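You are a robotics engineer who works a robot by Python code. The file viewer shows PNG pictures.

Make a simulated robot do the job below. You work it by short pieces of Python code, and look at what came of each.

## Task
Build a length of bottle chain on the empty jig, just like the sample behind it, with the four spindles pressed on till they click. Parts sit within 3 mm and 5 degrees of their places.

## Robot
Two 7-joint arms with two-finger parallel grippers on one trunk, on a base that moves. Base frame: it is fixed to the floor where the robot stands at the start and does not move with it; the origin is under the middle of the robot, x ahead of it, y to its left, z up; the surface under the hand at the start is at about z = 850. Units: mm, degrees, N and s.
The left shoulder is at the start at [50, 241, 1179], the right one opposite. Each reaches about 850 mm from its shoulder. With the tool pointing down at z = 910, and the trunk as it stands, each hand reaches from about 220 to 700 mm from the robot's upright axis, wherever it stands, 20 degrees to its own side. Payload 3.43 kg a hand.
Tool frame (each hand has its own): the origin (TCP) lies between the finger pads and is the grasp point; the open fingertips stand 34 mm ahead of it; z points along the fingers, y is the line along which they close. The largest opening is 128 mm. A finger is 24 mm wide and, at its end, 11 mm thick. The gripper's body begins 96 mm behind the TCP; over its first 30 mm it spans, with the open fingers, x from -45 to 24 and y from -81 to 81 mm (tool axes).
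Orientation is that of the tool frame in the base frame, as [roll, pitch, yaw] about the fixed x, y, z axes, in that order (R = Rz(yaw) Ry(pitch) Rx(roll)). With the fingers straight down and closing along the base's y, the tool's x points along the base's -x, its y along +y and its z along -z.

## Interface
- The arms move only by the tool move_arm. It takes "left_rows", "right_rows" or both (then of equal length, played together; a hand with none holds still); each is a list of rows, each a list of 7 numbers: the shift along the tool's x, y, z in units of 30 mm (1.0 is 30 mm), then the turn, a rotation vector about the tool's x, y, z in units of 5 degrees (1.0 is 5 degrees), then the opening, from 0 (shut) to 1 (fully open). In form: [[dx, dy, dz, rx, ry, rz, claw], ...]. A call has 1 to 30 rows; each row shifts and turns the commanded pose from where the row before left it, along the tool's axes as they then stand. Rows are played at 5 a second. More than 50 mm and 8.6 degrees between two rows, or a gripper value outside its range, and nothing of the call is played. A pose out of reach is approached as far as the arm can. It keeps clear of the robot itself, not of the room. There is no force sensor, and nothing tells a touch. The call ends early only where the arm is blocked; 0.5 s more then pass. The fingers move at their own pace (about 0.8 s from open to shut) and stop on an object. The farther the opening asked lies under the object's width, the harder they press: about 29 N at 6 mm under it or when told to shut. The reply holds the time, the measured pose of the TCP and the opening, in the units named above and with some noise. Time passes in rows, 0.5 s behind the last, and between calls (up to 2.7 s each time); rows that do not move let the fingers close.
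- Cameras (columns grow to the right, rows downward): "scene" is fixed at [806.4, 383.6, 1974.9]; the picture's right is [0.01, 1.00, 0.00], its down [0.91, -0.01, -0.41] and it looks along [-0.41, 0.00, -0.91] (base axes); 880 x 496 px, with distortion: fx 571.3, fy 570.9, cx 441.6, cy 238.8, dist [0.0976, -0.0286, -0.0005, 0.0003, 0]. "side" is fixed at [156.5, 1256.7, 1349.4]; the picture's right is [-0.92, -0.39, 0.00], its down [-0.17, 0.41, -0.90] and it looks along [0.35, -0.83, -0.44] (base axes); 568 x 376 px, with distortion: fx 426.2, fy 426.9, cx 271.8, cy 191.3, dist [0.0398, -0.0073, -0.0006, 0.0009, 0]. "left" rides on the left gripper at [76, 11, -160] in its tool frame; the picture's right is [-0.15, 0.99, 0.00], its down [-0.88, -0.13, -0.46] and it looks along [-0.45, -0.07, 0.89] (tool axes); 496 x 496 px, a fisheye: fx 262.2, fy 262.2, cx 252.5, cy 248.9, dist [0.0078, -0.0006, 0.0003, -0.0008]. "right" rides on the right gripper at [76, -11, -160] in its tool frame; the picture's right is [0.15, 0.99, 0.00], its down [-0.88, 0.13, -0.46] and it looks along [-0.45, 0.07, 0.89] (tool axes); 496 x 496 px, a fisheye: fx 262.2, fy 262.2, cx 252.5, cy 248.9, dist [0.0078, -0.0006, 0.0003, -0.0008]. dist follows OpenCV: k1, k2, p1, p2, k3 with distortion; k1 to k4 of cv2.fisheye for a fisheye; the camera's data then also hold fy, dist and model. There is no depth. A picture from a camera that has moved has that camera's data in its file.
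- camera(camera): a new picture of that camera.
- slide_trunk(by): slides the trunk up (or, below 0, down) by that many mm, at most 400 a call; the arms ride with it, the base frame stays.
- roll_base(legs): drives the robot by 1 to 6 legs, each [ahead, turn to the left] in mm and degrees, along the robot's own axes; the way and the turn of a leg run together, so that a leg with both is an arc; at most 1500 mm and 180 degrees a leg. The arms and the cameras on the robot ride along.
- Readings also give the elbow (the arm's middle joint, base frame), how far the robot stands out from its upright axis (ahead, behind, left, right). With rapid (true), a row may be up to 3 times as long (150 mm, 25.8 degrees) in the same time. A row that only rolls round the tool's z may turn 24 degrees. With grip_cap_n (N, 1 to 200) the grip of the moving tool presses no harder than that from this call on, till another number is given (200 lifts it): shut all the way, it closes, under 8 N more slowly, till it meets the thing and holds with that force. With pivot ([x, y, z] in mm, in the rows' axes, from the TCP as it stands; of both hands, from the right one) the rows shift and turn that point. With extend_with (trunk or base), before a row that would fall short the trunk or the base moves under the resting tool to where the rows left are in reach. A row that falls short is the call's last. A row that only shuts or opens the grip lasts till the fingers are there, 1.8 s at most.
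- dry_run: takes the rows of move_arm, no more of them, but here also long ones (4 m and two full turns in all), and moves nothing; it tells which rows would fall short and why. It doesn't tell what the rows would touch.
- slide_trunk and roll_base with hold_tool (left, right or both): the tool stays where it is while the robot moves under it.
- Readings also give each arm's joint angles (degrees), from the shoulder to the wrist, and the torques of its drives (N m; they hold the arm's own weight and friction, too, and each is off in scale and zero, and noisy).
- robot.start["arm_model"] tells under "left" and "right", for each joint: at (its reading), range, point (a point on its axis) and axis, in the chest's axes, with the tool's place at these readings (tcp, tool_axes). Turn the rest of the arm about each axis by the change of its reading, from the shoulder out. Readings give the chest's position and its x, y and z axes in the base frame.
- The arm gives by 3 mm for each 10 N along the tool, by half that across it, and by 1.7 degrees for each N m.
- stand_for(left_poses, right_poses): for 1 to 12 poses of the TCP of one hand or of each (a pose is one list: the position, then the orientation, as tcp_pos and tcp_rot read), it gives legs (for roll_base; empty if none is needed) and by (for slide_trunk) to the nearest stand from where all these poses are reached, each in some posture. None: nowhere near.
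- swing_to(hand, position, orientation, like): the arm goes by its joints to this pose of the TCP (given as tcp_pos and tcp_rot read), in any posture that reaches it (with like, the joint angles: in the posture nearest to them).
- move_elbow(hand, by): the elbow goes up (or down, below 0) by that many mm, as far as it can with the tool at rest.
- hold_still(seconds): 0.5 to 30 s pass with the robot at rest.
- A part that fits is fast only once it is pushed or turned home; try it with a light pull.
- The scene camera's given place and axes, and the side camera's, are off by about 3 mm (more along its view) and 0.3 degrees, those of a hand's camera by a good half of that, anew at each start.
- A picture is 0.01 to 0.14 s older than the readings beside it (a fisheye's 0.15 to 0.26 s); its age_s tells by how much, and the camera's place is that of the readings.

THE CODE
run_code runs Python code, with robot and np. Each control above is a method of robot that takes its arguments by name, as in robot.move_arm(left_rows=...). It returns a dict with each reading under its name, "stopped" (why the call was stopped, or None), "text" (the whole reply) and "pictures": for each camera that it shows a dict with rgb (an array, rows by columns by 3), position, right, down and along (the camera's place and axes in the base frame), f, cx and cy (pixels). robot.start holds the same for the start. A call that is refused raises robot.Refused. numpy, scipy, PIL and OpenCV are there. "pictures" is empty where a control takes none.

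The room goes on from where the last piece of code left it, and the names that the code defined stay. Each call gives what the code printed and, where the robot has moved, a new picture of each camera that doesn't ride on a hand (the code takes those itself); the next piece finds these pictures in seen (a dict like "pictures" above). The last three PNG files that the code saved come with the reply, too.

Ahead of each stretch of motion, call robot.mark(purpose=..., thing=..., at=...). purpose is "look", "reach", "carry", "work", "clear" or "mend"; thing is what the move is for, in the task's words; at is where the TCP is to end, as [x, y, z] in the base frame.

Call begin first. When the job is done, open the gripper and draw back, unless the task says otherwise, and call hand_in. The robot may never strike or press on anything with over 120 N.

Request:
begin()

```text
The code runs in /workdir/runs/start0.
time_s: 0.0
left_tcp_pos: [57.2, 622.3, 1171.2]
left_tcp_rot: [-180.0, 0.1, -179.9]
left_opening: 127.9
left_joint angles: [130.4, 26.4, 58.2, 94.2, -126.4, -96.5, -133.1]
left_joint torques: [4.88, -6.65, -5.57, -3.77, -0.03, 0.08, 0.07]
left_elbow: [250.0, 392.3, 1361.9]
right_tcp_pos: [370.4, 24.9, 1159.6]
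right_tcp_rot: [179.9, 0.0, 180.0]
right_opening: 128.1
right_joint angles: [118.0, 7.9, -82.5, 86.9, -62.3, 101.7, -96.2]
right_joint torques: [12.49, 2.15, 5.33, -2.18, 0.0, 0.17, -0.08]
right_elbow: [323.4, -262.7, 1325.5]
trunk travel left (down, up): [-350.0, 51.0]
robot x, y, heading: [0.6, 0.3, -0.3]
stands out: [417.0, 280.0, 703.0, 321.0]
chest position: [-0.7, 0.8, 1179.7]
chest axes: [[1.0, 0.0, 0.0], [0.0, 1.0, 0.0], [0.0, 0.0, 1.0]]
at 0 s; pictures: scene, side
```

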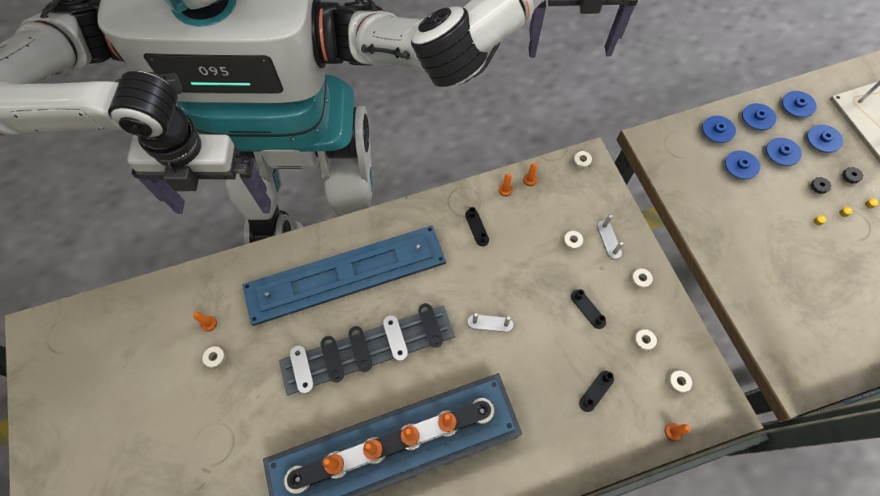

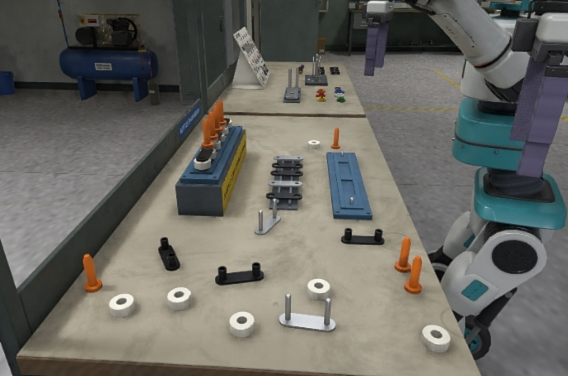

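```python
import cv2, json
from PIL import Image
print(robot.start.keys())
print({k:v for k,v in robot.start.items() if k not in ('pictures',)})
P={}
for c in ['scene','side','left','right']:
    r=robot.camera(camera=c)
    P[c]=r['pictures'][c]
    print(c,{k:v for k,v in P[c].items() if k!='rgb'})
def sv(name,rgb,s=2,box=None):
    if box is not None:
        x0,y0,x1,y1=box; rgb=rgb[y0:y1,x0:x1]
    im=cv2.resize(np.ascontiguousarray(rgb),None,fx=s,fy=s,interpolation=cv2.INTER_CUBIC)
    Image.fromarray(im).save(name)
sv('scene.png',P['scene']['rgb'],2)
sv('left.png',P['left']['rgb'],2)
sv('right.png',P['right']['rgb'],2)
```

```text
dict_keys(['stopped', 'text', 'time_s', 'left_tcp_pos', 'left_tcp_rot', 'left_opening', 'left_joint angles', 'left_joint torques', 'left_elbow', 'right_tcp_pos', 'right_tcp_rot', 'right_opening', 'right_joint angles', 'right_joint torques', 'right_elbow', 'trunk travel left (down, up)', 'robot x, y, heading', 'stands out', 'chest position', 'chest axes', 'pictures', 'arm_model'])
{'stopped': None, 'text': 'time_s: 0.0\nleft_tcp_pos: [57.2, 622.3, 1171.2]\nleft_tcp_rot: [-180.0, 0.1, -179.9]\nleft_opening: 127.9\nleft_joint angles: [130.4, 26.4, 58.2, 94.2, -126.4, -96.5, -133.1]\nleft_joint torques: [4.88, -6.65, -5.57, -3.77, -0.03, 0.08, 0.07]\nleft_elbow: [250.0, 392.3, 1361.9]\nright_tcp_pos: [370.4, 24.9, 1159.6]\nright_tcp_rot: [179.9, 0.0, 180.0]\nright_opening: 128.1\nright_joint angles: [118.0, 7.9, -82.5, 86.9, -62.3, 101.7, -96.2]\nright_joint torques: [12.49, 2.15, 5.33, -2.18, 0.0, 0.17, -0.08]\nright_elbow: [323.4, -262.7, 1325.5]\ntrunk travel left (down, up): [-350.0, 51.0]\nrobot x, y, heading: [0.6, 0.3, -0.3]\nstands out: [417.0, 280.0, 703.0, 321.0]\nchest position: [-0.7, 0.8, 1179.7]\nchest axes: [[1.0, 0.0, 0.0],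 [0.0, 1.0, 0.0], [0.0, 0.0, 1.0]]', 'time_s': 0.0, 'left_tcp_pos': [57.2, 622.3, 1171.2], 'left_tcp_rot': [-180.0, 0.1, -179.9], 'left_opening': 127.9, 'left_joint angles': [130.4, 26.4, 58.2, 94.2, -126.4, -96.5, -133.1], 'left_joint torques': [4.88, -6.65, -5.57, -3.77, -0.03, 0.08, 0.07], 'left_elbow': [250.0, 392.3, 1361.9], 'right_tcp_pos': [370.4, 24.9, 1159.6], 'right_tcp_rot': [179.9, 0.0, 180.0], 'right_opening': 128.1, 'right_joint angles': [118.0, 7.9, -82.5, 86.9, -62.3, 101.7, -96.2], 'right_joint torques': [12.49, 2.15, 5.33, -2.18, 0.0, 0.17, -0.08], 'right_elbow': [323.4, -262.7, 1325.5], 'trunk travel left (down, up)': [-350.0, 51.0], 'robot x, y, heading': [0.6, 0.3, -0.3], 'stands out': [417.0, 280.0, 703.0, 321.0], 'chest position': [-0.7, 0.8, 1179.7], 'chest axes': [[1.0, 0.0, 0.0], [0.0, 1.0, 0.0], [0.0, 0.0, 1.0]], 'arm_model': {'left': {'at': [130.39, 26.44, 58.2, 94.25, -126.43, -96.46, -133.07], 'range': [[-66.0, 170.0], [-23.0, 147.0], [-147.0, 147.0], [2.0, 144.0], [-164.0, 164.0], [-115.0, 115.0], [-172.0, 172.0]], 'point': [[50.0, 176.7, 0.0], [50.0, 241.1, 0.0], [113.4, 282.6, 54.0], [248.8, 394.4, 183.0], [196.4, 474.1, 205.6], [58.0, 622.2, 228.6], [57.9, 622.2, 173.6]], 'axis': [[0.0, -1.0, 0.0], [-0.648, 0.0, 0.7617], [-0.682, -0.4453, -0.5802], [-0.372, -0.4718, 0.7994], [0.6785, -0.7259, -0.1127], [0.7306, 0.6828, 0.0001], [0.0001, -0.0001, 1.0]], 'slides': [False, False, False, False, False, False, False], 'tcp': [57.9, 622.2, -7.4], 'tool_axes': [[-1.0, 0.0001, 0.0001], [0.0001, 1.0, 0.0001], [-0.0001, 0.0001, -1.0]]}, 'right': {'at': [118.02, 7.92, -82.51, 86.91, -62.32, 101.7, -96.24], 'range': [[-66.0, 170.0], [-23.0, 147.0], [-147.0, 147.0], [2.0, 144.0], [-164.0, 164.0], [-115.0, 115.0], [-172.0, 172.0]], 'point': [[50.0, -176.8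, 0.0], [50.0, -241.2, 0.0], [131.3, -254.0, 43.3], [322.2, -264.2, 147.8], [349.8, -174.6, 176.5], [371.5, 23.9, 218.1], [371.6, 24.0, 163.1]], 'axis': [[0.0, -1.0, 0.0], [0.4698, 0.0, -0.8828], [0.8743, -0.1378, 0.4653], [-0.4817, -0.1291, 0.8668], [0.1063, 0.9732, 0.204], [-0.9941, 0.1087, -0.0003], [0.0004, 0.0013, -1.0]], 'slides': [False, False, False, False, False, False, False], 'tcp': [371.6, 24.2, -17.9], 'tool_axes': [[-1.0, -0.0001, -0.0004], [-0.0001, 1.0, 0.0013], [0.0004, 0.0013, -1.0]]}}}
scene {'position': array([ 806.4,  383.6, 1974.9]), 'right': array([0.0074, 1.    , 0.    ]), 'down': array([ 0.9125, -0.0067, -0.409 ]), 'along': array([-0.409 ,  0.003 , -0.9125]), 'f': 571.3, 'cx': 441.6, 'cy': 238.8, 'fy': 570.9, 'dist': array([ 0.0976, -0.0286, -0.0005,  0.0003,  0.    ]), 'model': 'radial', 'age_s': 0.128}
side {'position': array([ 156.5, 1256.7, 1349.4]), 'right': array([-0.9204, -0.3909,  0.    ]), 'down': array([-0.1721,  0.4052, -0.8979]), 'along': array([ 0.351 , -0.8264, -0.4402]), 'f': 426.2, 'cx': 271.8, 'cy': 191.3, 'fy': 426.9, 'dist': array([ 0.0398, -0.0073, -0.0006,  0.0009,  0.    ]), 'model': 'radial', 'age_s': 0.115}
left {'position': array([ -16.1,  633.2, 1330.3]), 'right': array([ 1.471e-01,  9.891e-01, -6.000e-04]), 'down': array([ 0.881 , -0.1307,  0.4549]), 'along': array([ 0.4498, -0.0673, -0.8906]), 'f': 262.2, 'cx': 252.5, 'cy': 248.9, 'fy': 262.2, 'dist': array([ 0.0078, -0.0006,  0.0003, -0.0008]), 'model': 'fisheye', 'age_s': 0.195}
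right {'position': array([ 295.8,   12.4, 1320.9]), 'right': array([-0.1472,  0.9891,  0.0016]), 'down': array([0.8805, 0.1303, 0.4557]), 'along': array([ 0.4505,  0.0685, -0.8901]), 'f': 262.2, 'cx': 252.5, 'cy': 248.9, 'fy': 262.2, 'dist': array([ 0.0078, -0.0006,  0.0003, -0.0008]), 'model': 'fisheye', 'age_s': 0.208}
at 0 s; pictures: scene.png, left.png, right.png
```

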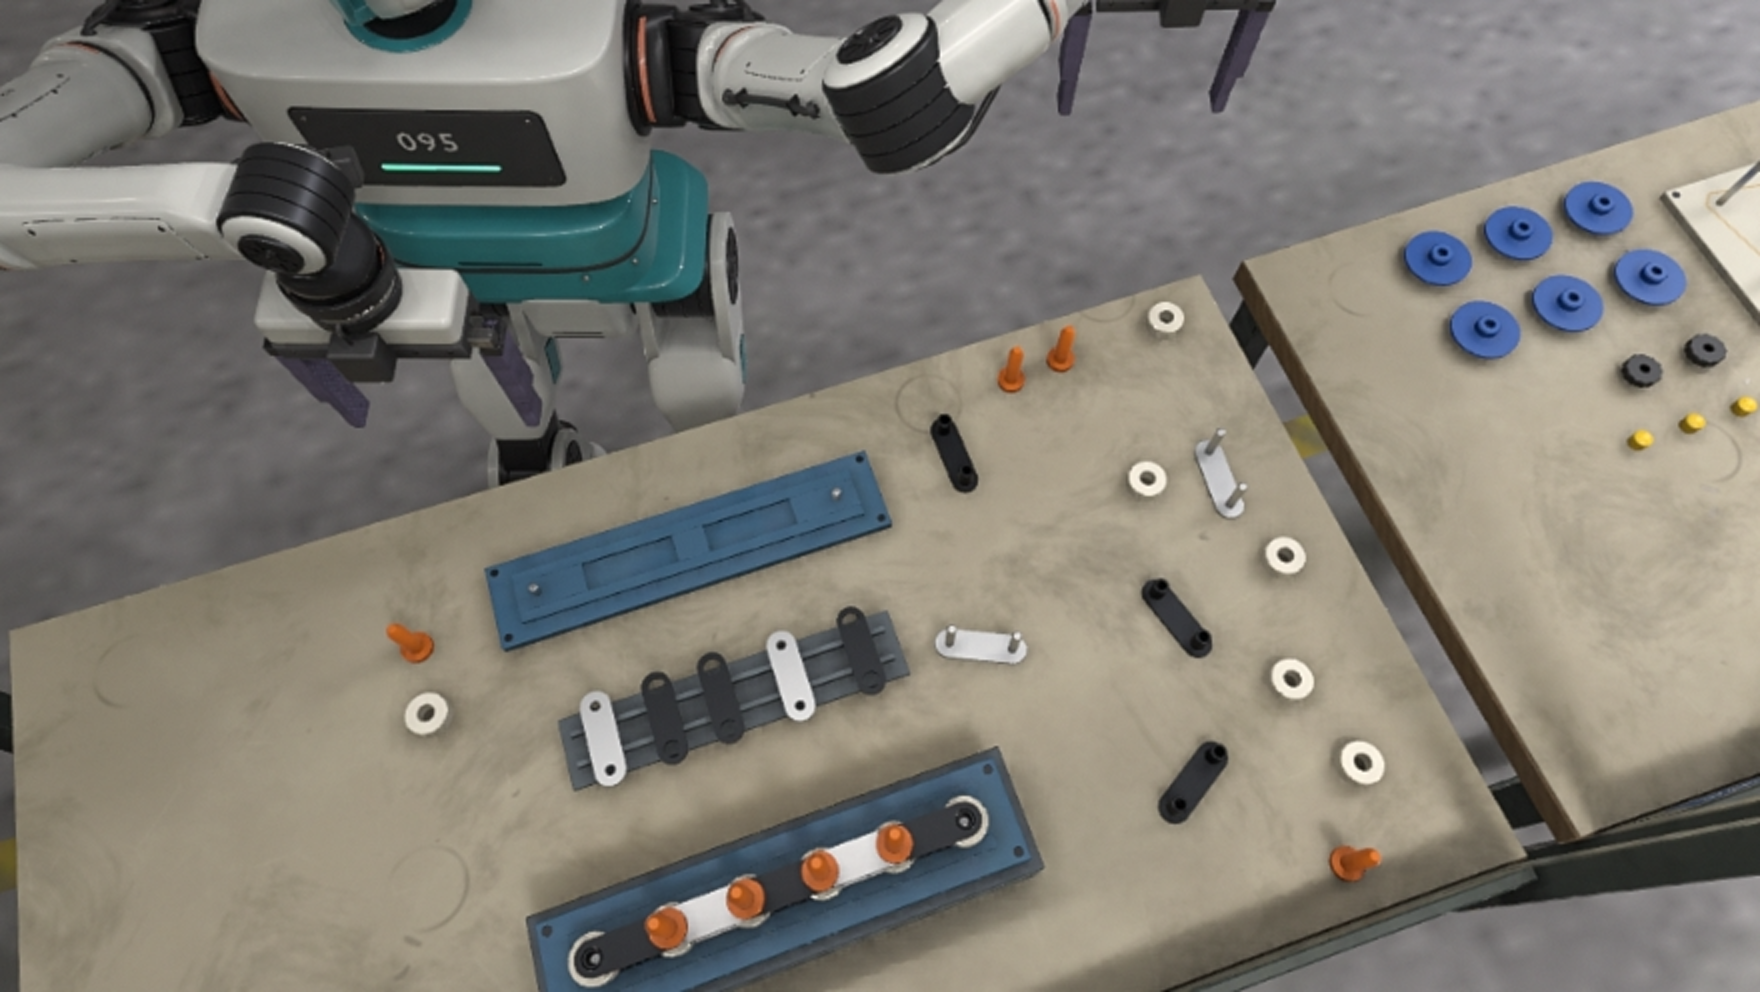

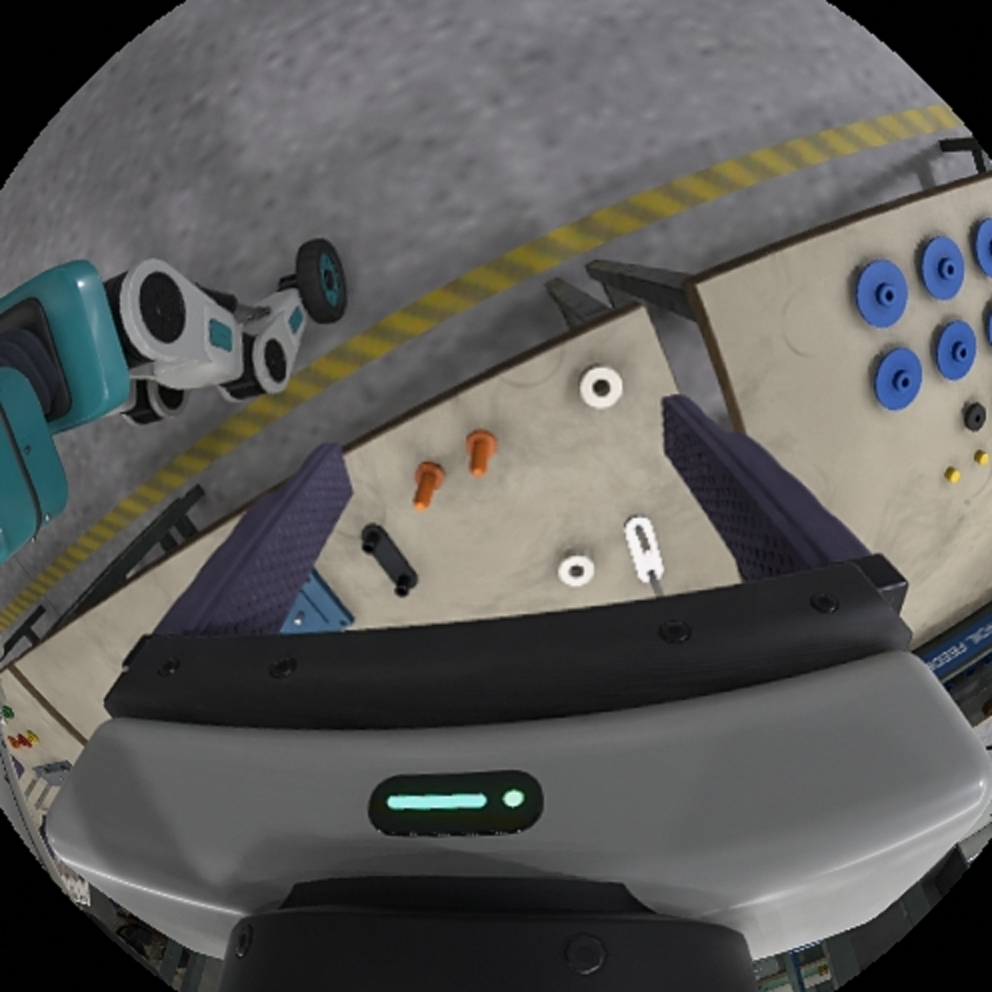

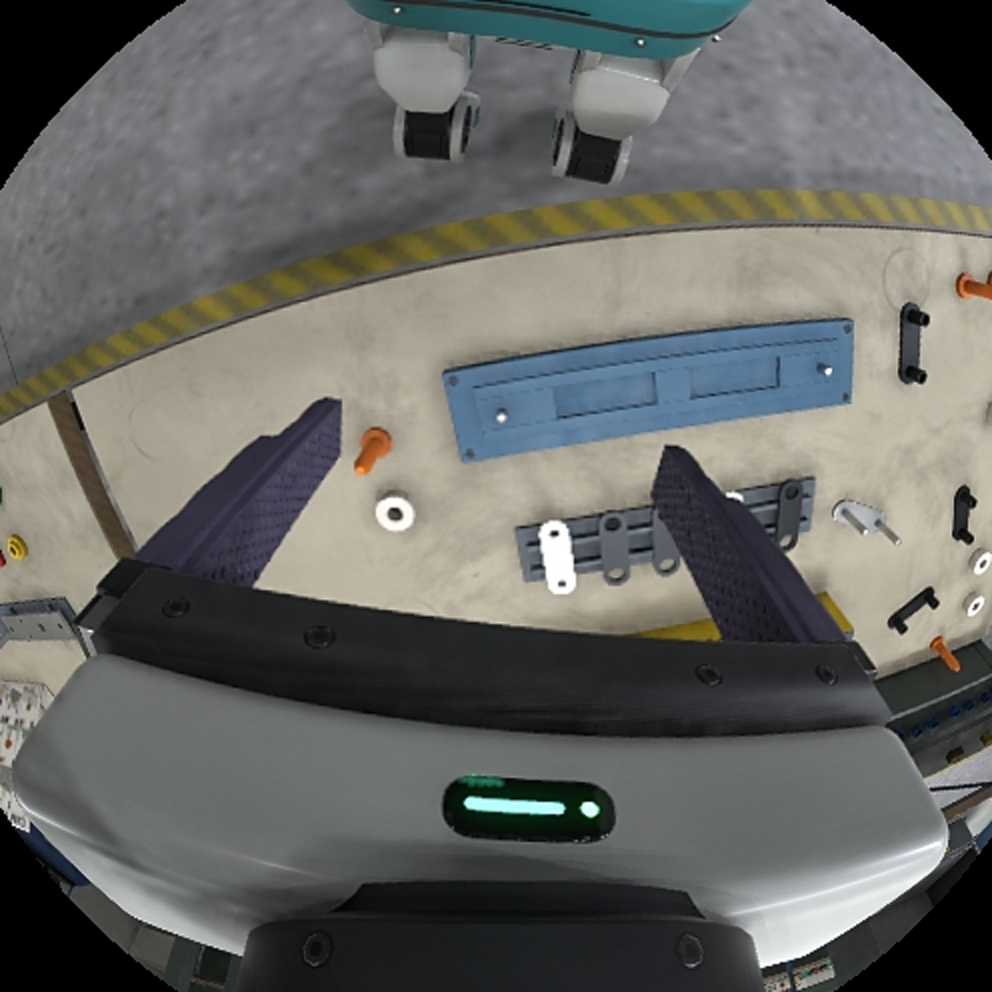

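```python
def shot(c,n=6):
    ps=[robot.camera(camera=c)['pictures'][c] for i in range(n)]
    p=dict(ps[-1]); p['rgb']=np.clip(np.mean([q['rgb'].astype(float) for q in ps],0)+.5,0,255).astype(np.uint8)
    for k in ['position','right','down','along']:
        p[k]=np.mean([q[k] for q in ps],0)
    return p
P0={c:shot(c,8) for c in ['scene','side','left','right']}
sv('a.png',P0['side']['rgb'],7,(150,80,400,250))
sv('b.png',P0['side']['rgb'],4,(60,190,480,376))
sv('c.png',P0['scene']['rgb'],5,(230,210,540,496))
```

```text
at 0 s; pictures: a.png, b.png, c.png
```

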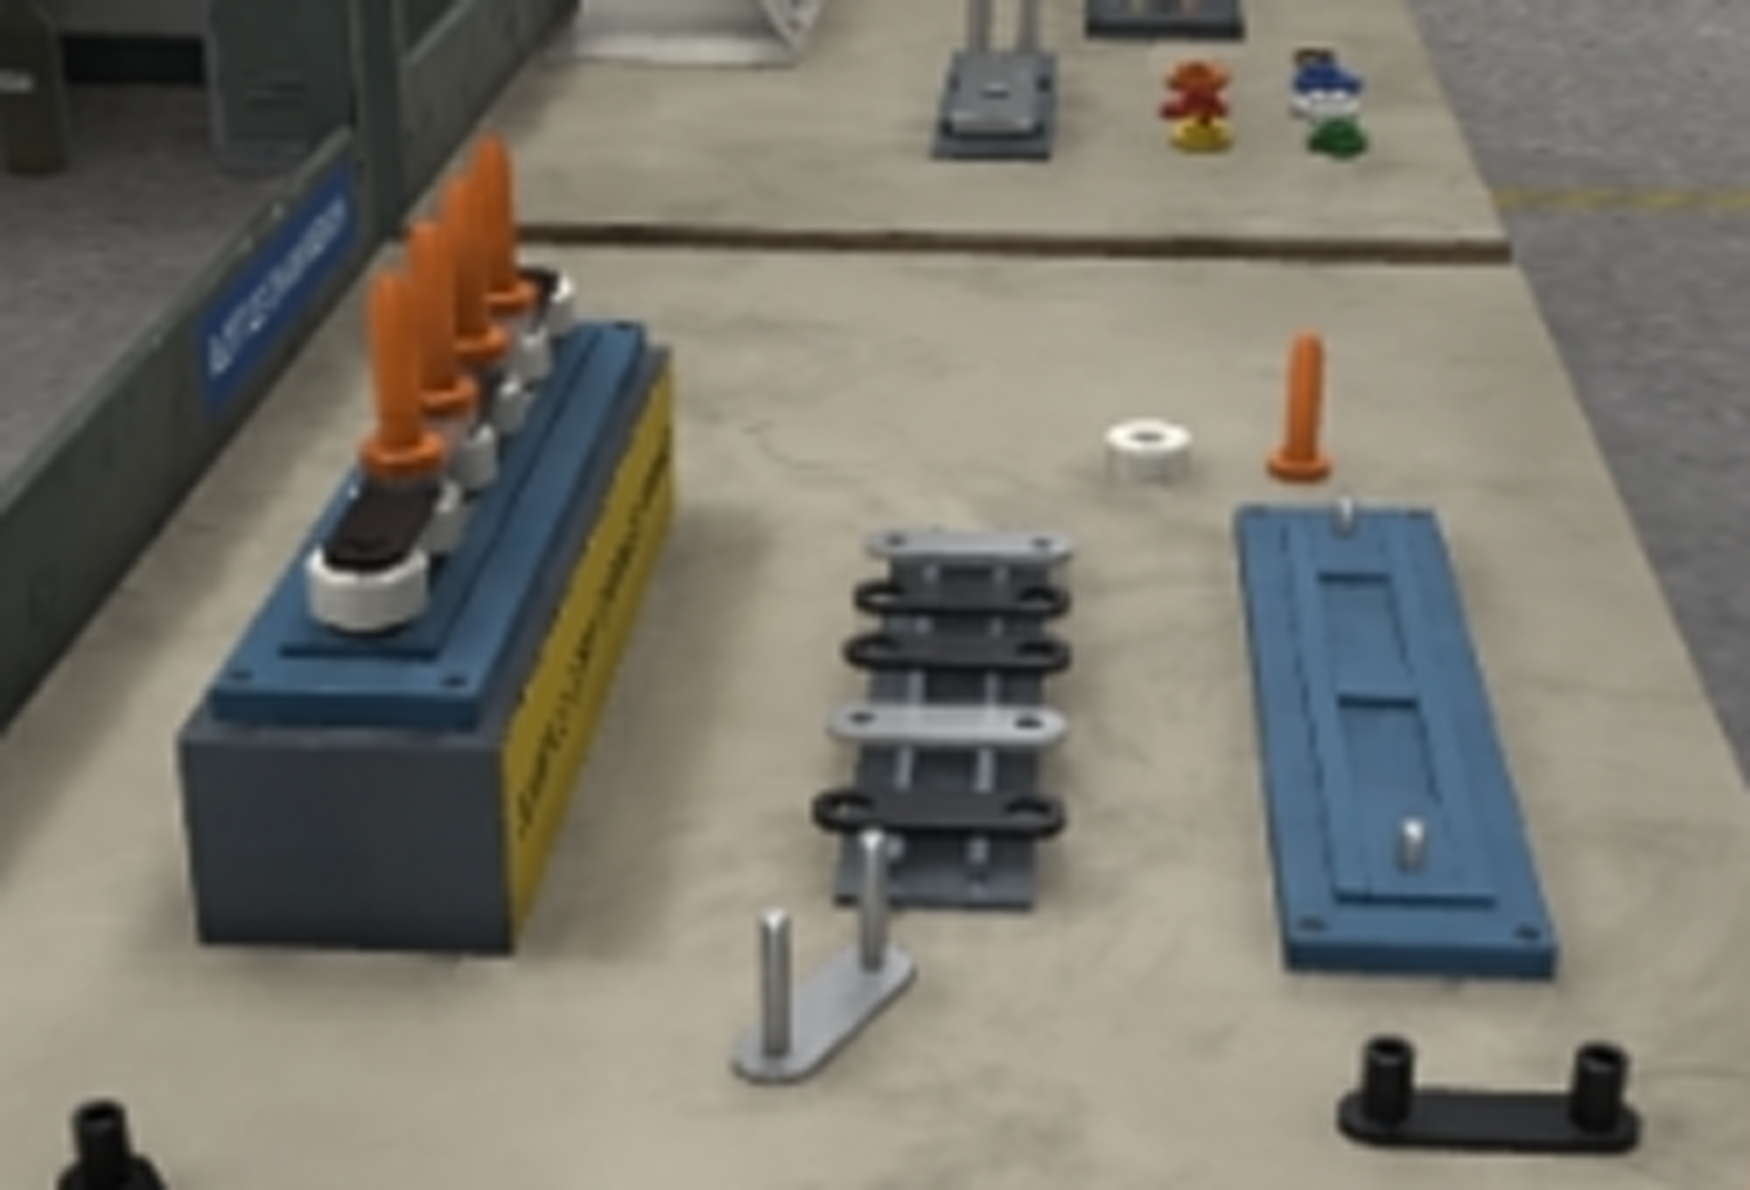

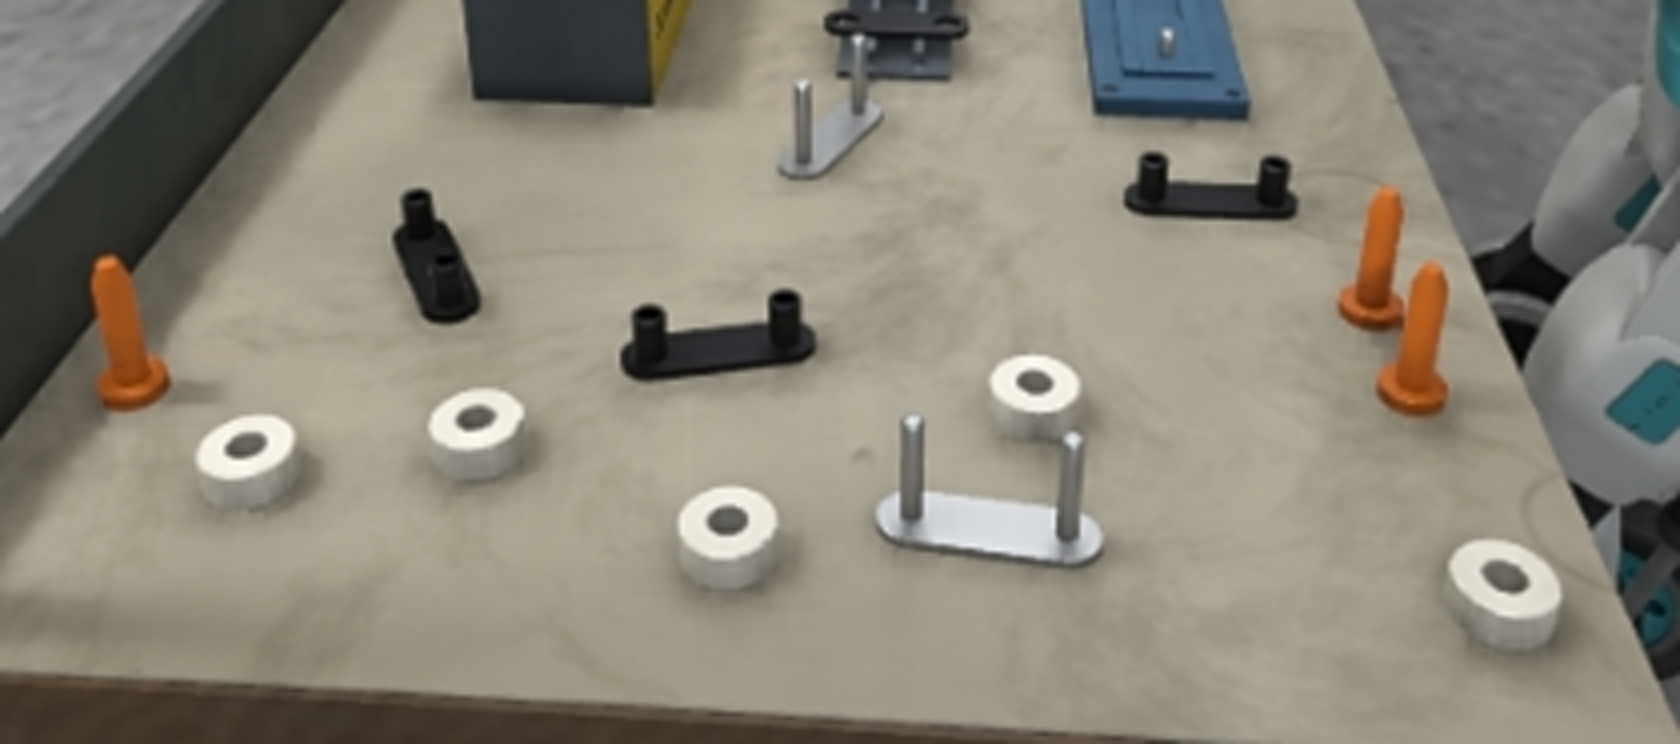

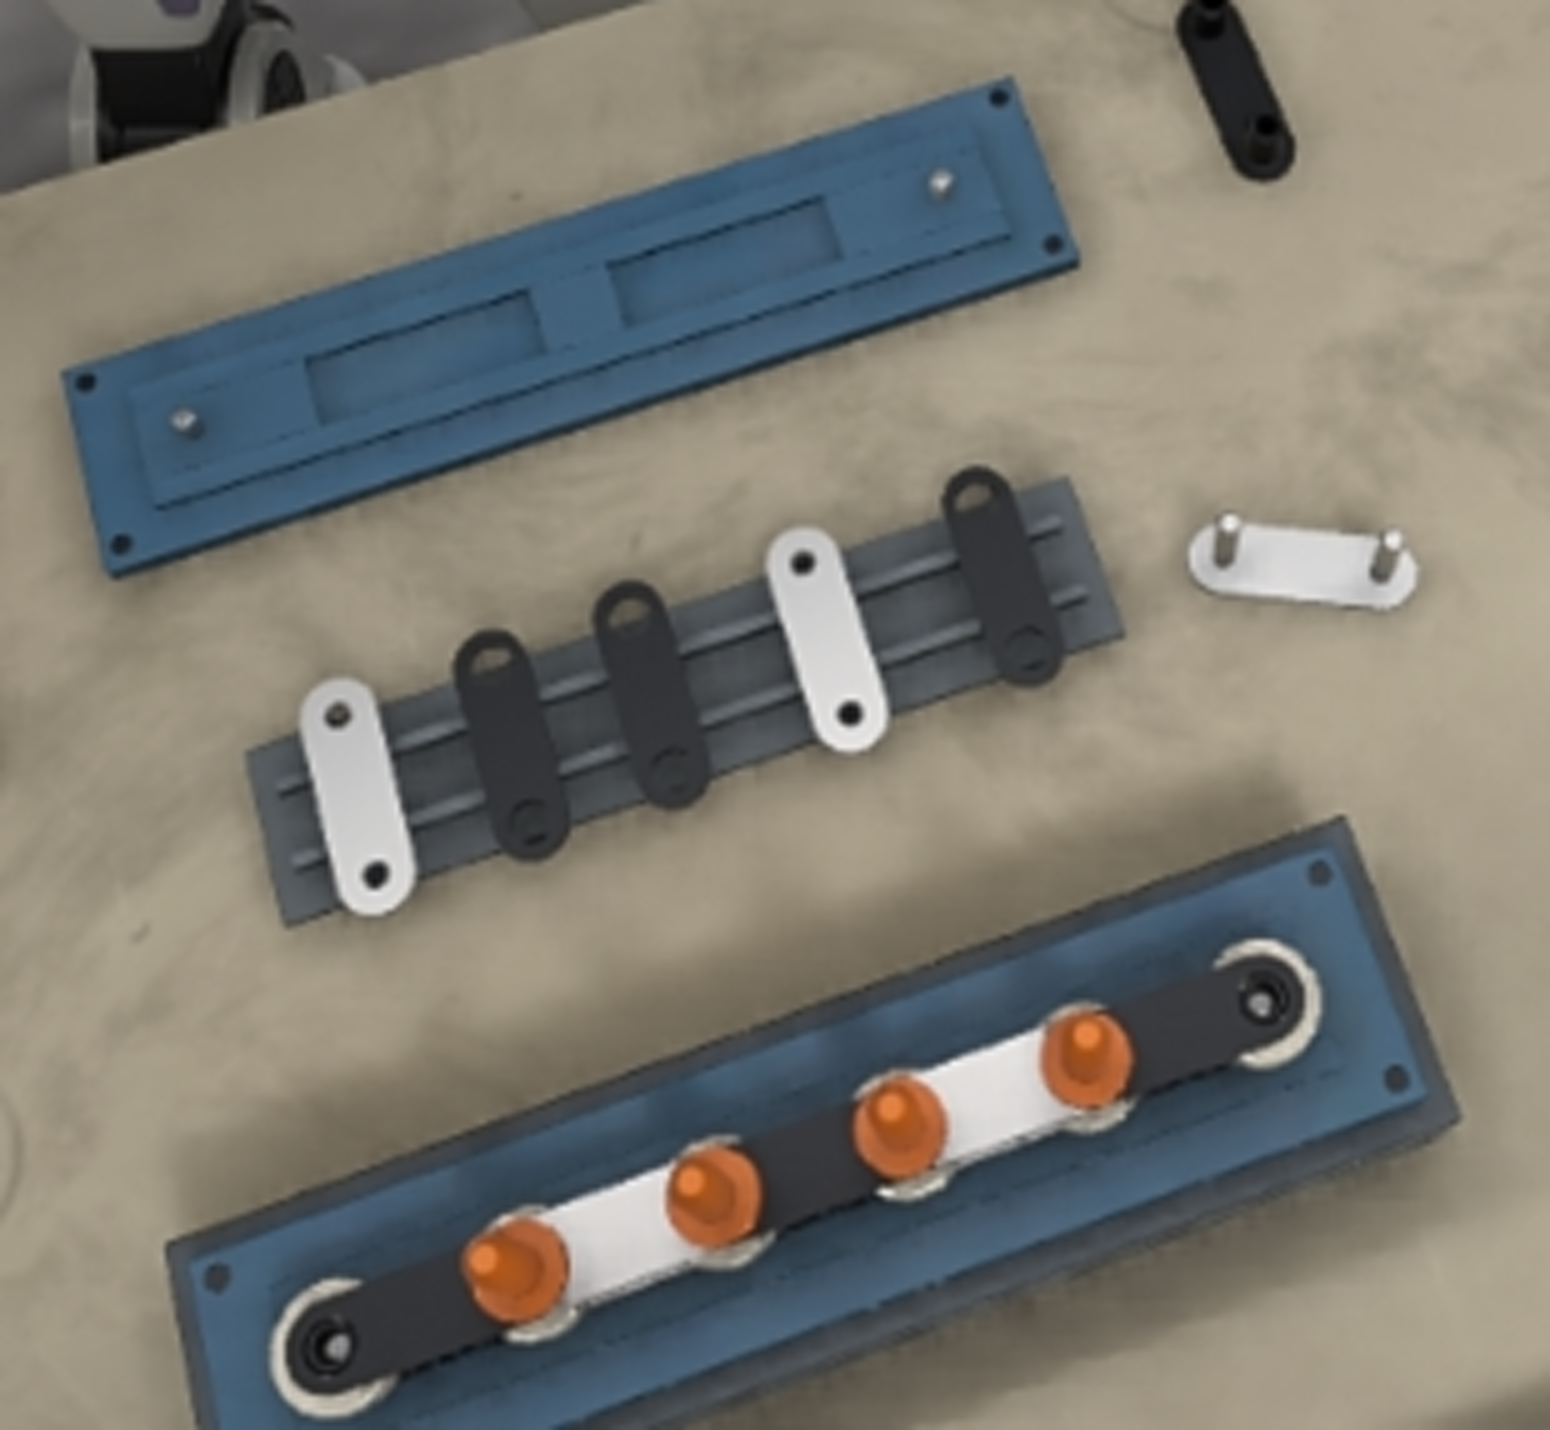

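```python
from scipy.spatial.transform import Rotation as Rot
from scipy.optimize import least_squares
def camR(p):
    M=np.array([p['right'],p['down'],p['along']],float)
    U,S,Vt=np.linalg.svd(M); return U@Vt
def proj(p,X):
    X=np.atleast_2d(np.array(X,float)); c=(X-p['position'])@camR(p).T
    d=p['dist']
    if p['model']=='fisheye':
        r=np.hypot(c[:,0],c[:,1]); th=np.arctan2(r,c[:,2])
        td=th*(1+d[0]*th**2+d[1]*th**4+d[2]*th**6+d[3]*th**8)
        s=td/np.maximum(r,1e-9); x=c[:,0]*s; y=c[:,1]*s
    else:
        a=c[:,0]/c[:,2]; b=c[:,1]/c[:,2]; r2=a*a+b*b
        k=1+d[0]*r2+d[1]*r2**2+d[4]*r2**3
        x=a*k+2*d[2]*a*b+d[3]*(r2+2*a*a); y=b*k+d[2]*(r2+2*b*b)+2*d[3]*a*b
    return np.stack([x*p['f']+p['cx'],y*p['fy']+p['cy']],1)
def ray(p,uv):
    uv=np.atleast_2d(np.array(uv,float))
    x=(uv[:,0]-p['cx'])/p['f']; y=(uv[:,1]-p['cy'])/p['fy']; d=p['dist']
    if p['model']=='fisheye':
        td=np.hypot(x,y); th=td.copy()
        for i in range(10): th=td/(1+d[0]*th**2+d[1]*th**4+d[2]*th**6+d[3]*th**8)
        s=np.sin(th)/np.maximum(td,1e-9); c=np.stack([x*s,y*s,np.cos(th)],1)
    else:
        a,b=x.copy(),y.copy()
        for i in range(20):
            r2=a*a+b*b; k=1+d[0]*r2+d[1]*r2**2+d[4]*r2**3
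            a,b=(x-2*d[2]*a*b-d[3]*(r2+2*a*a))/k,(y-d[2]*(r2+2*b*b)-2*d[3]*a*b)/k
        c=np.stack([a,b,np.ones_like(a)],1); c/=np.linalg.norm(c,axis=1)[:,None]
    return c@camR(p)
def onz(p,uv,z):
    d=ray(p,uv); t=(z-p['position'][2])/d[:,2]; return p['position']+d*t[:,None]
def tri(obs):
    A=np.zeros((3,3)); b=np.zeros(3)
    for p,uv in obs:
        d=ray(p,uv)[0]; M=np.eye(3)-np.outer(d,d); A+=M; b+=M@p['position']
    X=np.linalg.solve(A,b)
    return X,[np.round(proj(p,X)[0]-uv,1) for p,uv in obs]
def z2(u,v,s,box): return np.array([(u+.5)/s-.5+box[0],(v+.5)/s-.5+box[1]])
np.set_printoptions(precision=2,suppress=True,linewidth=160)
S,D,Rr,Ll=P0['scene'],P0['side'],P0['right'],P0['left']
A=lambda u,v:(D,z2(u,v,7,(150,80))); B=lambda u,v:(D,z2(u,v,4,(60,190))); C=lambda u,v:(S,z2(u,v,5,(230,210)))
R2=lambda u,v:(Rr,z2(u,v,2,(0,0))); S2=lambda u,v:(S,z2(u,v,2,(0,0))); L2=lambda u,v:(Ll,z2(u,v,2,(0,0)))
for n,o in dict(h1=[A(1528,933),C(999,97),R2(847,329)],h2=[A(1313,924),C(1053,244),R2(846,397)],h3=[A(1420,516),C(86,383),R2(453,380)],h4=[A(1255,514),C(121,544),R2(468,454)],
   pegL=[A(1413,825),C(941,180),R2(828,371)],pegR=[A(1346,503),C(182,420),R2(501,416)],
   pinA=[A(775,915),C(1393,540)],pinB=[A(873,835),C(1231,524)],
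   rol=[A(1149,437),S2(426,713),R2(394,513)],rol2=[B(1504,577),S2(1166,317),L2(601,387)],rol3=[B(1035,382),S2(1147,478),L2(576,571)],
   pl1=[A(1043,543),C(338,714),R2(553,533)],pl1b=[A(894,541),C(376,875),R2(562,584)],pl2=[A(1029,722),C(803,563)],pl2b=[A(861,718),C(850,713)],
   sp=[A(1308,337),S2(394,630),R2(359,470)],sps=[A(390,275),C(1088,1033)]).items():
    print(n,*tri(o))
sv('a.png',Rr['rgb'],6,(205,140,470,310))
sv('b.png',S['rgb'],5,(455,140,710,450))
```

```text
h1 [289.49 359.57 862.64] [array([1.3, 0.1]), array([-0.8,  2.1]), array([ 1.4, -0.1])]
h2 [357.55 382.84 863.37] [array([ 1., -0.]), array([-0.5,  1.9]), array([ 1.1, -0.2])]
h3 [415.02 -12.69 862.23] [array([ 0.9, -0.4]), array([-1.6,  2. ]), array([ 2.2, -0.8])]
h4 [484.23  10.04 861.58] [array([ 1.2, -0.5]), array([-1.7,  2.9]), array([ 2.4, -1. ])]
pegL [335.9  335.88 882.54] [array([1.2, 0.2]), array([-0.8,  1.7]), array([1.3, 0.2])]
pegR [437.69  33.88 880.94] [array([ 1.1, -0.2]), array([-1.4,  2.1]), array([ 2.1, -0.3])]
pinA [496.2  515.39 904.37] [array([ 1. , -0.2]), array([0.6, 1. ])]
pinB [489.39 453.1  904.28] [array([ 0.9, -0.2]), array([0.5, 1. ])]
rol [557.08 -56.34 865.95] [array([ 1. , -0.3]), array([-2. ,  2.1]), array([ 2.2, -0.5])]
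rol2 [117.42 704.09 867.55] [array([ 1.9, -0.8]), array([-0.7,  1.4]), array([ 1.4, -0.1])]
rol3 [315.51 663.65 868.03] [array([ 1.6, -0.9]), array([-0.6,  1.4]), array([ 1.4, -0.3])]
pl1 [554.   104.04 869.72] [array([ 1. , -0.2]), array([-1.7,  2.4]), array([ 2.1, -0.6])]
pl1b [615.16 125.45 869.45] [array([ 1.1, -0.3]), array([-1.2,  2.6]), array([ 1.7, -0.7])]
pl2 [494.96 285.31 872.32] [array([ 0.9, -0.3]), array([0.6, 1.2])]
pl2b [554.94 305.68 871.87] [array([ 1.1, -0.3]), array([0.7, 1.4])]
sp [489.32 -79.95 917.22] [array([ 0.8, -0.3]), array([-2.9,  1.8]), array([ 3.2, -0.7])]
sps [ 694.89  394.38 1052.17] [array([ 1. , -0.1]), array([0.9, 1.4])]
at 0 s; pictures: a.png, b.png
```

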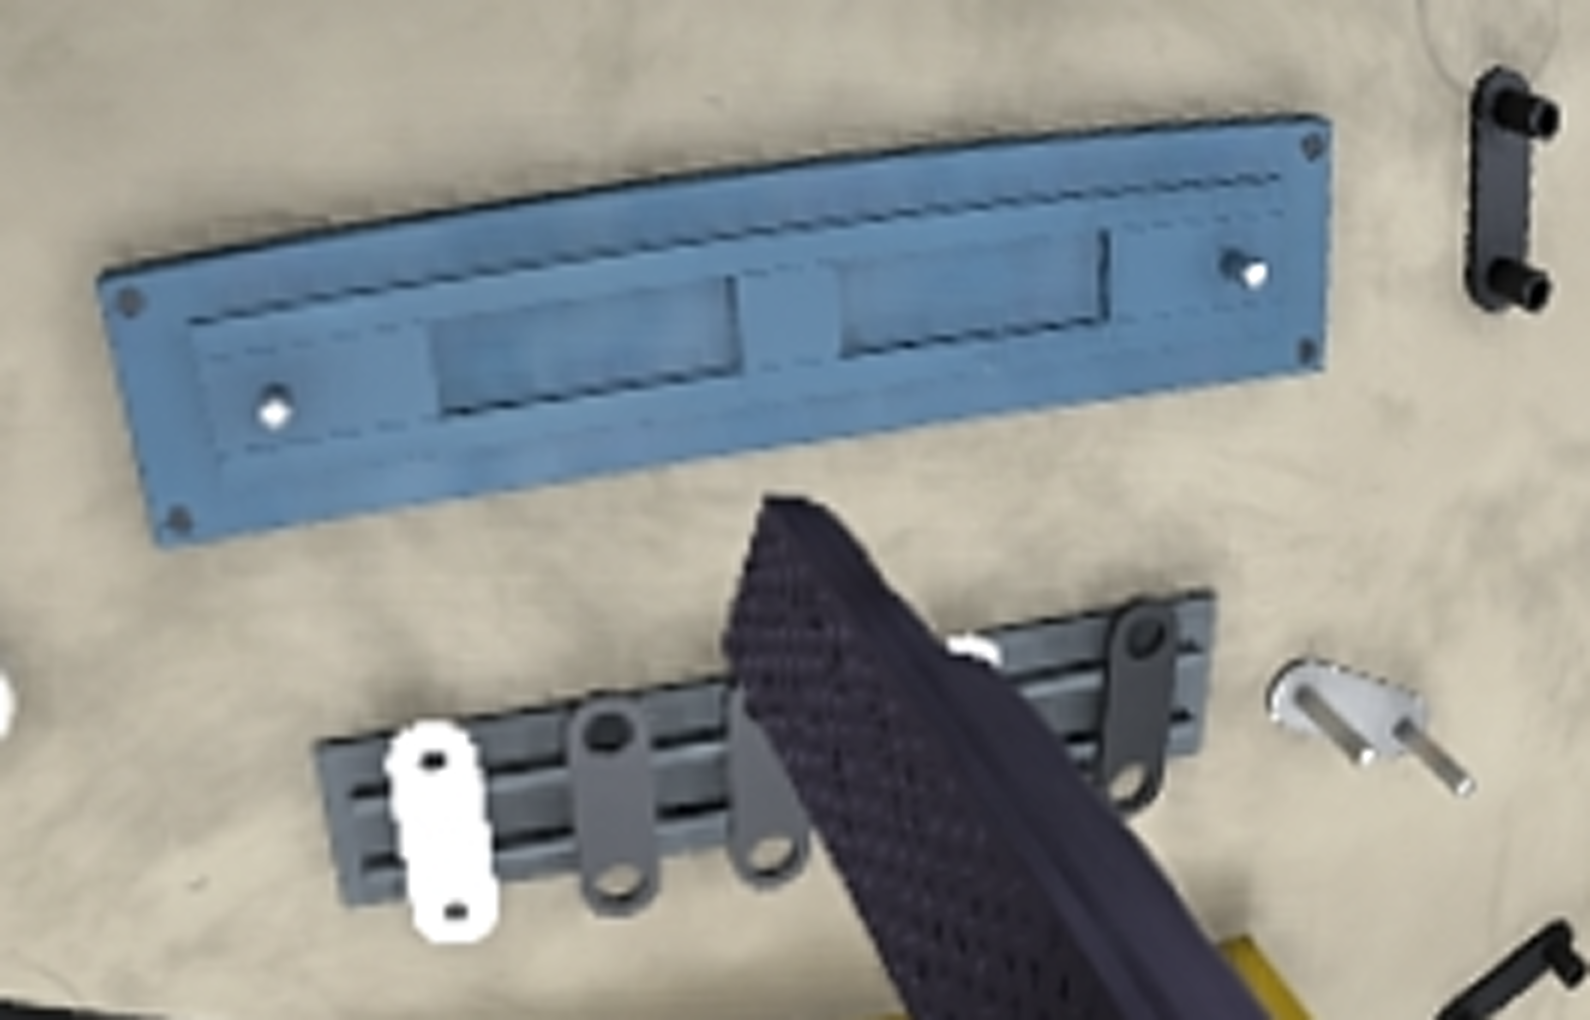

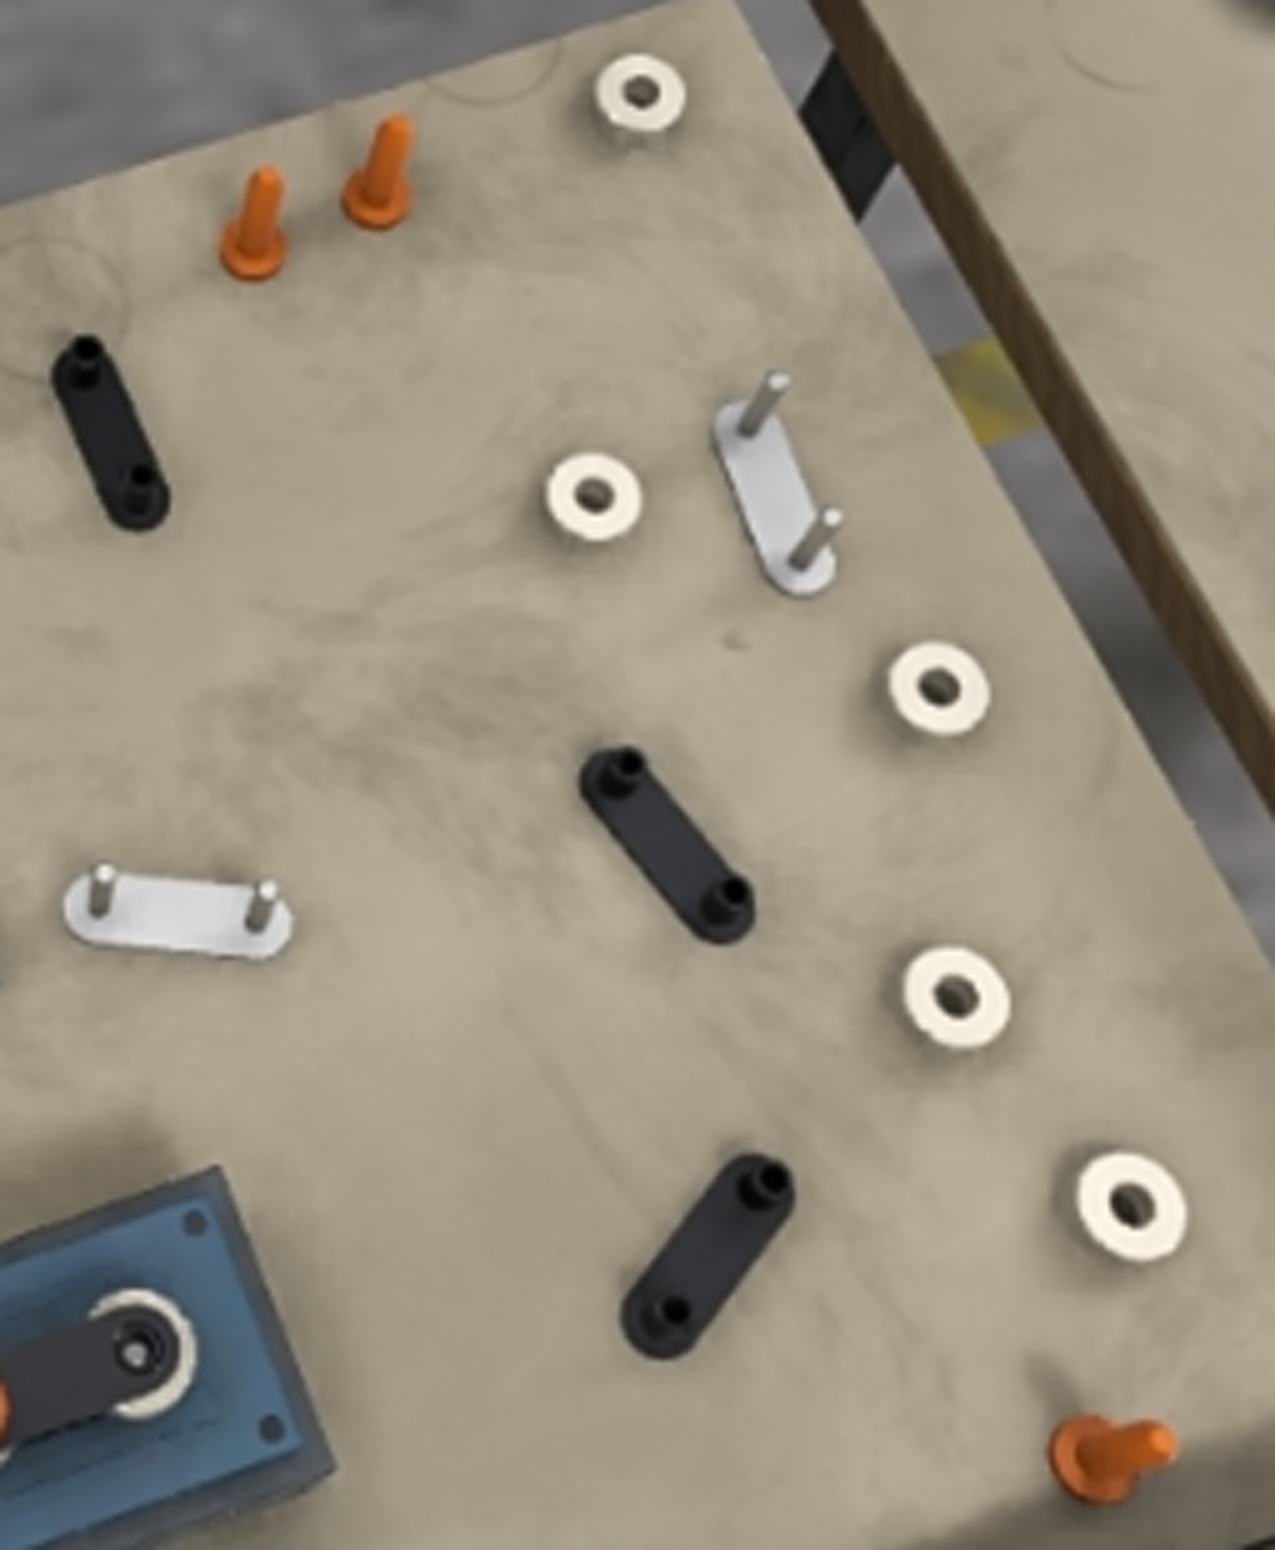

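```python
E=lambda u,v:(S,z2(u,v,5,(455,140))); F=lambda u,v:(Rr,z2(u,v,6,(205,140)))
OBS=dict(h1=[A(1528,933),C(999,97),F(1312,146)],h2=[A(1313,924),C(1053,244),F(1307,350)],h3=[A(1420,516),C(86,383),F(130,301)],h4=[A(1255,514),C(121,544),F(179,520)],
 pegL=[A(1413,825),C(941,180),F(1253,272)],pegR=[A(1346,503),C(182,420),F(274,411)],
 pA1=[A(775,915),C(1393,540),F(1465,786)],pA2=[A(873,835),C(1231,524),F(1365,757)],
 pB1=[B(1073,437),E(779,379)],pB2=[B(912,420),E(833,516)],
 rR=[A(1149,437),S2(426,713),R2(394,513)],r1=[B(1504,577),E(641,91),L2(601,387)],r2=[B(1035,382),E(594,494),L2(576,571)],
 r3=[B(728,520),E(939,686)],r4=[B(477,418),E(957,996),R2(982,562)],r5=[B(246,445),E(1132,1205),R2(975,606)],
 o1a=[A(1043,543),C(338,714),F(433,760)],o1b=[A(894,541),C(376,875),F(456,911)],o2a=[A(1029,722),C(803,563)],o2b=[A(861,718),C(850,713)],
 i1a=[A(1042,594),C(490,663),F(607,732)],i1b=[A(882,592),C(533,823),F(620,882)],i2a=[A(1042,650),C(629,612)],i2b=[A(873,648),C(674,770),F(772,853)],i3a=[A(1031,808),C(976,497),F(1146,636)],i3b=[A(845,805),C(1028,650),F(1128,782)],
 b1a=[A(1602,1055),E(87,349),F(1543,118)],b1b=[A(1390,1048),E(143,475),F(1536,290)],
 b2a=[B(785,298),E(630,762)],b2b=[B(649,313),E(735,890)],b3a=[B(417,195),E(675,1309)],b3b=[B(446,262),E(773,1180)],
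 sR=[A(1308,337),S2(394,630),R2(359,470)],s1=[B(1388,190),E(267,172),L2(421,504)],s2=[B(1433,267),E(399,122),L2(478,470)],s3=[B(106,261),E(1160,1440),R2(956,667)],
 sh1=[A(455,681),C(1320,873)],sh2=[A(238,676),C(1396,1078)],sh3=[A(624,326),C(216,1277)],
 ss1=[A(390,275),C(1088,1033)],ss2=[A(427,224),C(894,1105)],ss4=[A(491,138),C(482,1256)])
def corr(p,x):
    q=dict(p); Rm=Rot.from_rotvec(np.radians(x[3:6])).as_matrix()
    q['position']=p['position']+x[:3]
    for k in ['right','down','along']: q[k]=Rm@p[k]
    return q
names=list(OBS); cams=[S,D,Rr,Ll]
ci=lambda p:[i for i,c in enumerate(cams) if c is p][0]
X0=np.array([tri(OBS[n])[0] for n in names])
def res(x):
    cs=[corr(c,x[6*i:6*i+6]) for i,c in enumerate(cams)]; X=x[24:].reshape(-1,3); r=[]
    for j,n in enumerate(names):
        for p,uv in OBS[n]: r+=list((proj(cs[ci(p)],X[j])[0]-uv)/.35)
    for i in range(4):
        s=1 if i<2 else .55
        r+=list(x[6*i:6*i+3]/(3*s))+list(x[6*i+3:6*i+6]/(.3*s))
    Z=dict(zip(names,X))
    for g in (['h1','h2','h3','h4'],['rR','r1','r2','r3','r4','r5'],['pA1','pA2','pB1','pB2'],['sR','s1','s2','s3'],['b1a','b1b','b2a','b2b','b3a','b3b']):
        z=np.array([Z[n][2] for n in g]); r+=list((z-z.mean())/.4)
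    return np.array(r)
sol=least_squares(res,np.r_[np.zeros(24),X0.ravel()],loss='soft_l1')
print(sol.x[:24].reshape(4,6), np.std(sol.fun))
W0=dict(zip(names,sol.x[24:].reshape(-1,3)))
CX={'scene':sol.x[:6],'side':sol.x[6:12]}
Sc,Dc=corr(S,CX['scene']),corr(D,CX['side'])
dv=W0['h1']+W0['h2']-W0['h3']-W0['h4']; ang=np.degrees(np.arctan2(dv[1],dv[0]))-90; print(ang)
eu=np.array([np.cos(np.radians(ang)),np.sin(np.radians(ang)),0]); ev=np.array([-eu[1],eu[0],0])
for n in names: print(n,W0[n],'uv',round(W0[n]@eu,1),round(W0[n]@ev,1))
for n,uv in dict(c1=(601,138),c2=(6,315),c3=(763,428),n1=(621,131),n2=(787,418)).items():
    X=onz(Sc,uv,850)[0]; print(n,X,X@eu,X@ev)
```

```text
[[ 0.29 -0.17  3.24 -0.2  -0.28  0.03]
 [-0.85 -0.99 -2.04 -0.17 -0.01 -0.07]
 [-0.37  0.31 -1.25  0.2  -0.05 -0.1 ]
 [ 0.55  0.03  0.98 -0.02  0.01  0.14]] 0.5290354629170528
18.680134094929414
h1 [290.52 357.14 863.27] uv 389.6 245.3
h2 [358.62 380.03 863.36] uv 461.4 245.2
h3 [416.09 -14.75 863.27] uv 389.5 -147.2
h4 [484.45   8.32 863.25] uv 461.6 -147.3
pegL [336.83 333.13 882.78] uv 425.8 207.7
pegR [438.7   31.77 881.89] uv 425.8 -110.4
pA1 [498.27 510.6  901.98] uv 635.6 324.1
pA2 [491.74 447.97 901.97] uv 609.3 266.9
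pB1 [280.62 733.71 902.03] uv 500.8 605.2
pB2 [342.59 748.14 901.79] uv 564.2 599.0
rR [558.17 -59.12 865.7 ] uv 509.8 -234.8
r1 [118.26 702.23 865.55] uv 336.9 627.4
r2 [316.71 661.75 865.73] uv 512.0 525.4
r3 [403.3  792.46 865.64] uv 635.9 621.5
r4 [530.83 779.34 865.63] uv 752.5 568.3
r5 [610.41 831.05 865.69] uv 844.4 591.8
o1a [554.87 102.14 870.68] uv 558.4 -81.0
o1b [615.96 122.61 869.83] uv 622.8 -81.1
o2a [497.04 279.42 870.27] uv 560.3 105.5
o2b [557.14 299.74 869.92] uv 623.8 105.5
i1a [535.88 158.53 870.88] uv 558.4 -21.5
i1b [597.37 179.58 869.  ] uv 623.4 -21.2
i2a [516.01 211.54 869.82] uv 556.6 35.1
i2b [578.28 232.51 868.65] uv 622.3 35.0
i3a [471.15 348.25 870.95] uv 557.9 179.0
i3b [532.74 368.92 868.65] uv 622.8 178.9
b1a [250.6  449.   875.94] uv 381.2 345.1
b1b [310.37 470.82 875.98] uv 444.8 346.6
b2a [438.85 661.66 875.97] uv 627.6 486.3
b2b [491.75 696.71 875.97] uv 689.0 502.5
b3a [650.7  654.26 875.97] uv 826.0 411.4
b3b [603.42 696.83 875.68] uv 794.8 466.9
sR [490.34 -82.9  917.59] uv 438.0 -235.6
s1 [188.55 525.76 917.75] uv 347.0 437.7
s2 [163.31 582.71 917.68] uv 341.3 499.7
s3 [699.06 804.46 917.63] uv 919.9 538.2
sh1 [631.19 472.94 943.32] uv 749.4 245.9
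sh2 [699.75 495.93 942.66] uv 821.7 245.7
sh3 [757.09 100.3  943.14] uv 749.3 -147.5
ss1 [ 697.3   389.57 1051.31] uv 785.3 145.7
ss2 [ 717.66  329.92 1051.92] uv 785.5 82.7
ss4 [ 758.27  208.05 1052.07] uv 785.0 -45.8
c1 [ 55.85 753.36 850.  ] 294.1943447761826 695.7859183181981
c2 [ 464.45 -472.87  850.  ] 288.5299790435741 -596.7121539554553
c3 [690.75 966.72 850.  ] 963.9846776864983 694.5609188410401
n1 [ 37.65 801.1  850.  ] 292.25073772845684 746.8429807485775
n2 [ 672.74 1013.36  850.  ] 961.8605322834516 744.5081548318461
at 0 s; pictures: none, as the robot has not moved
```

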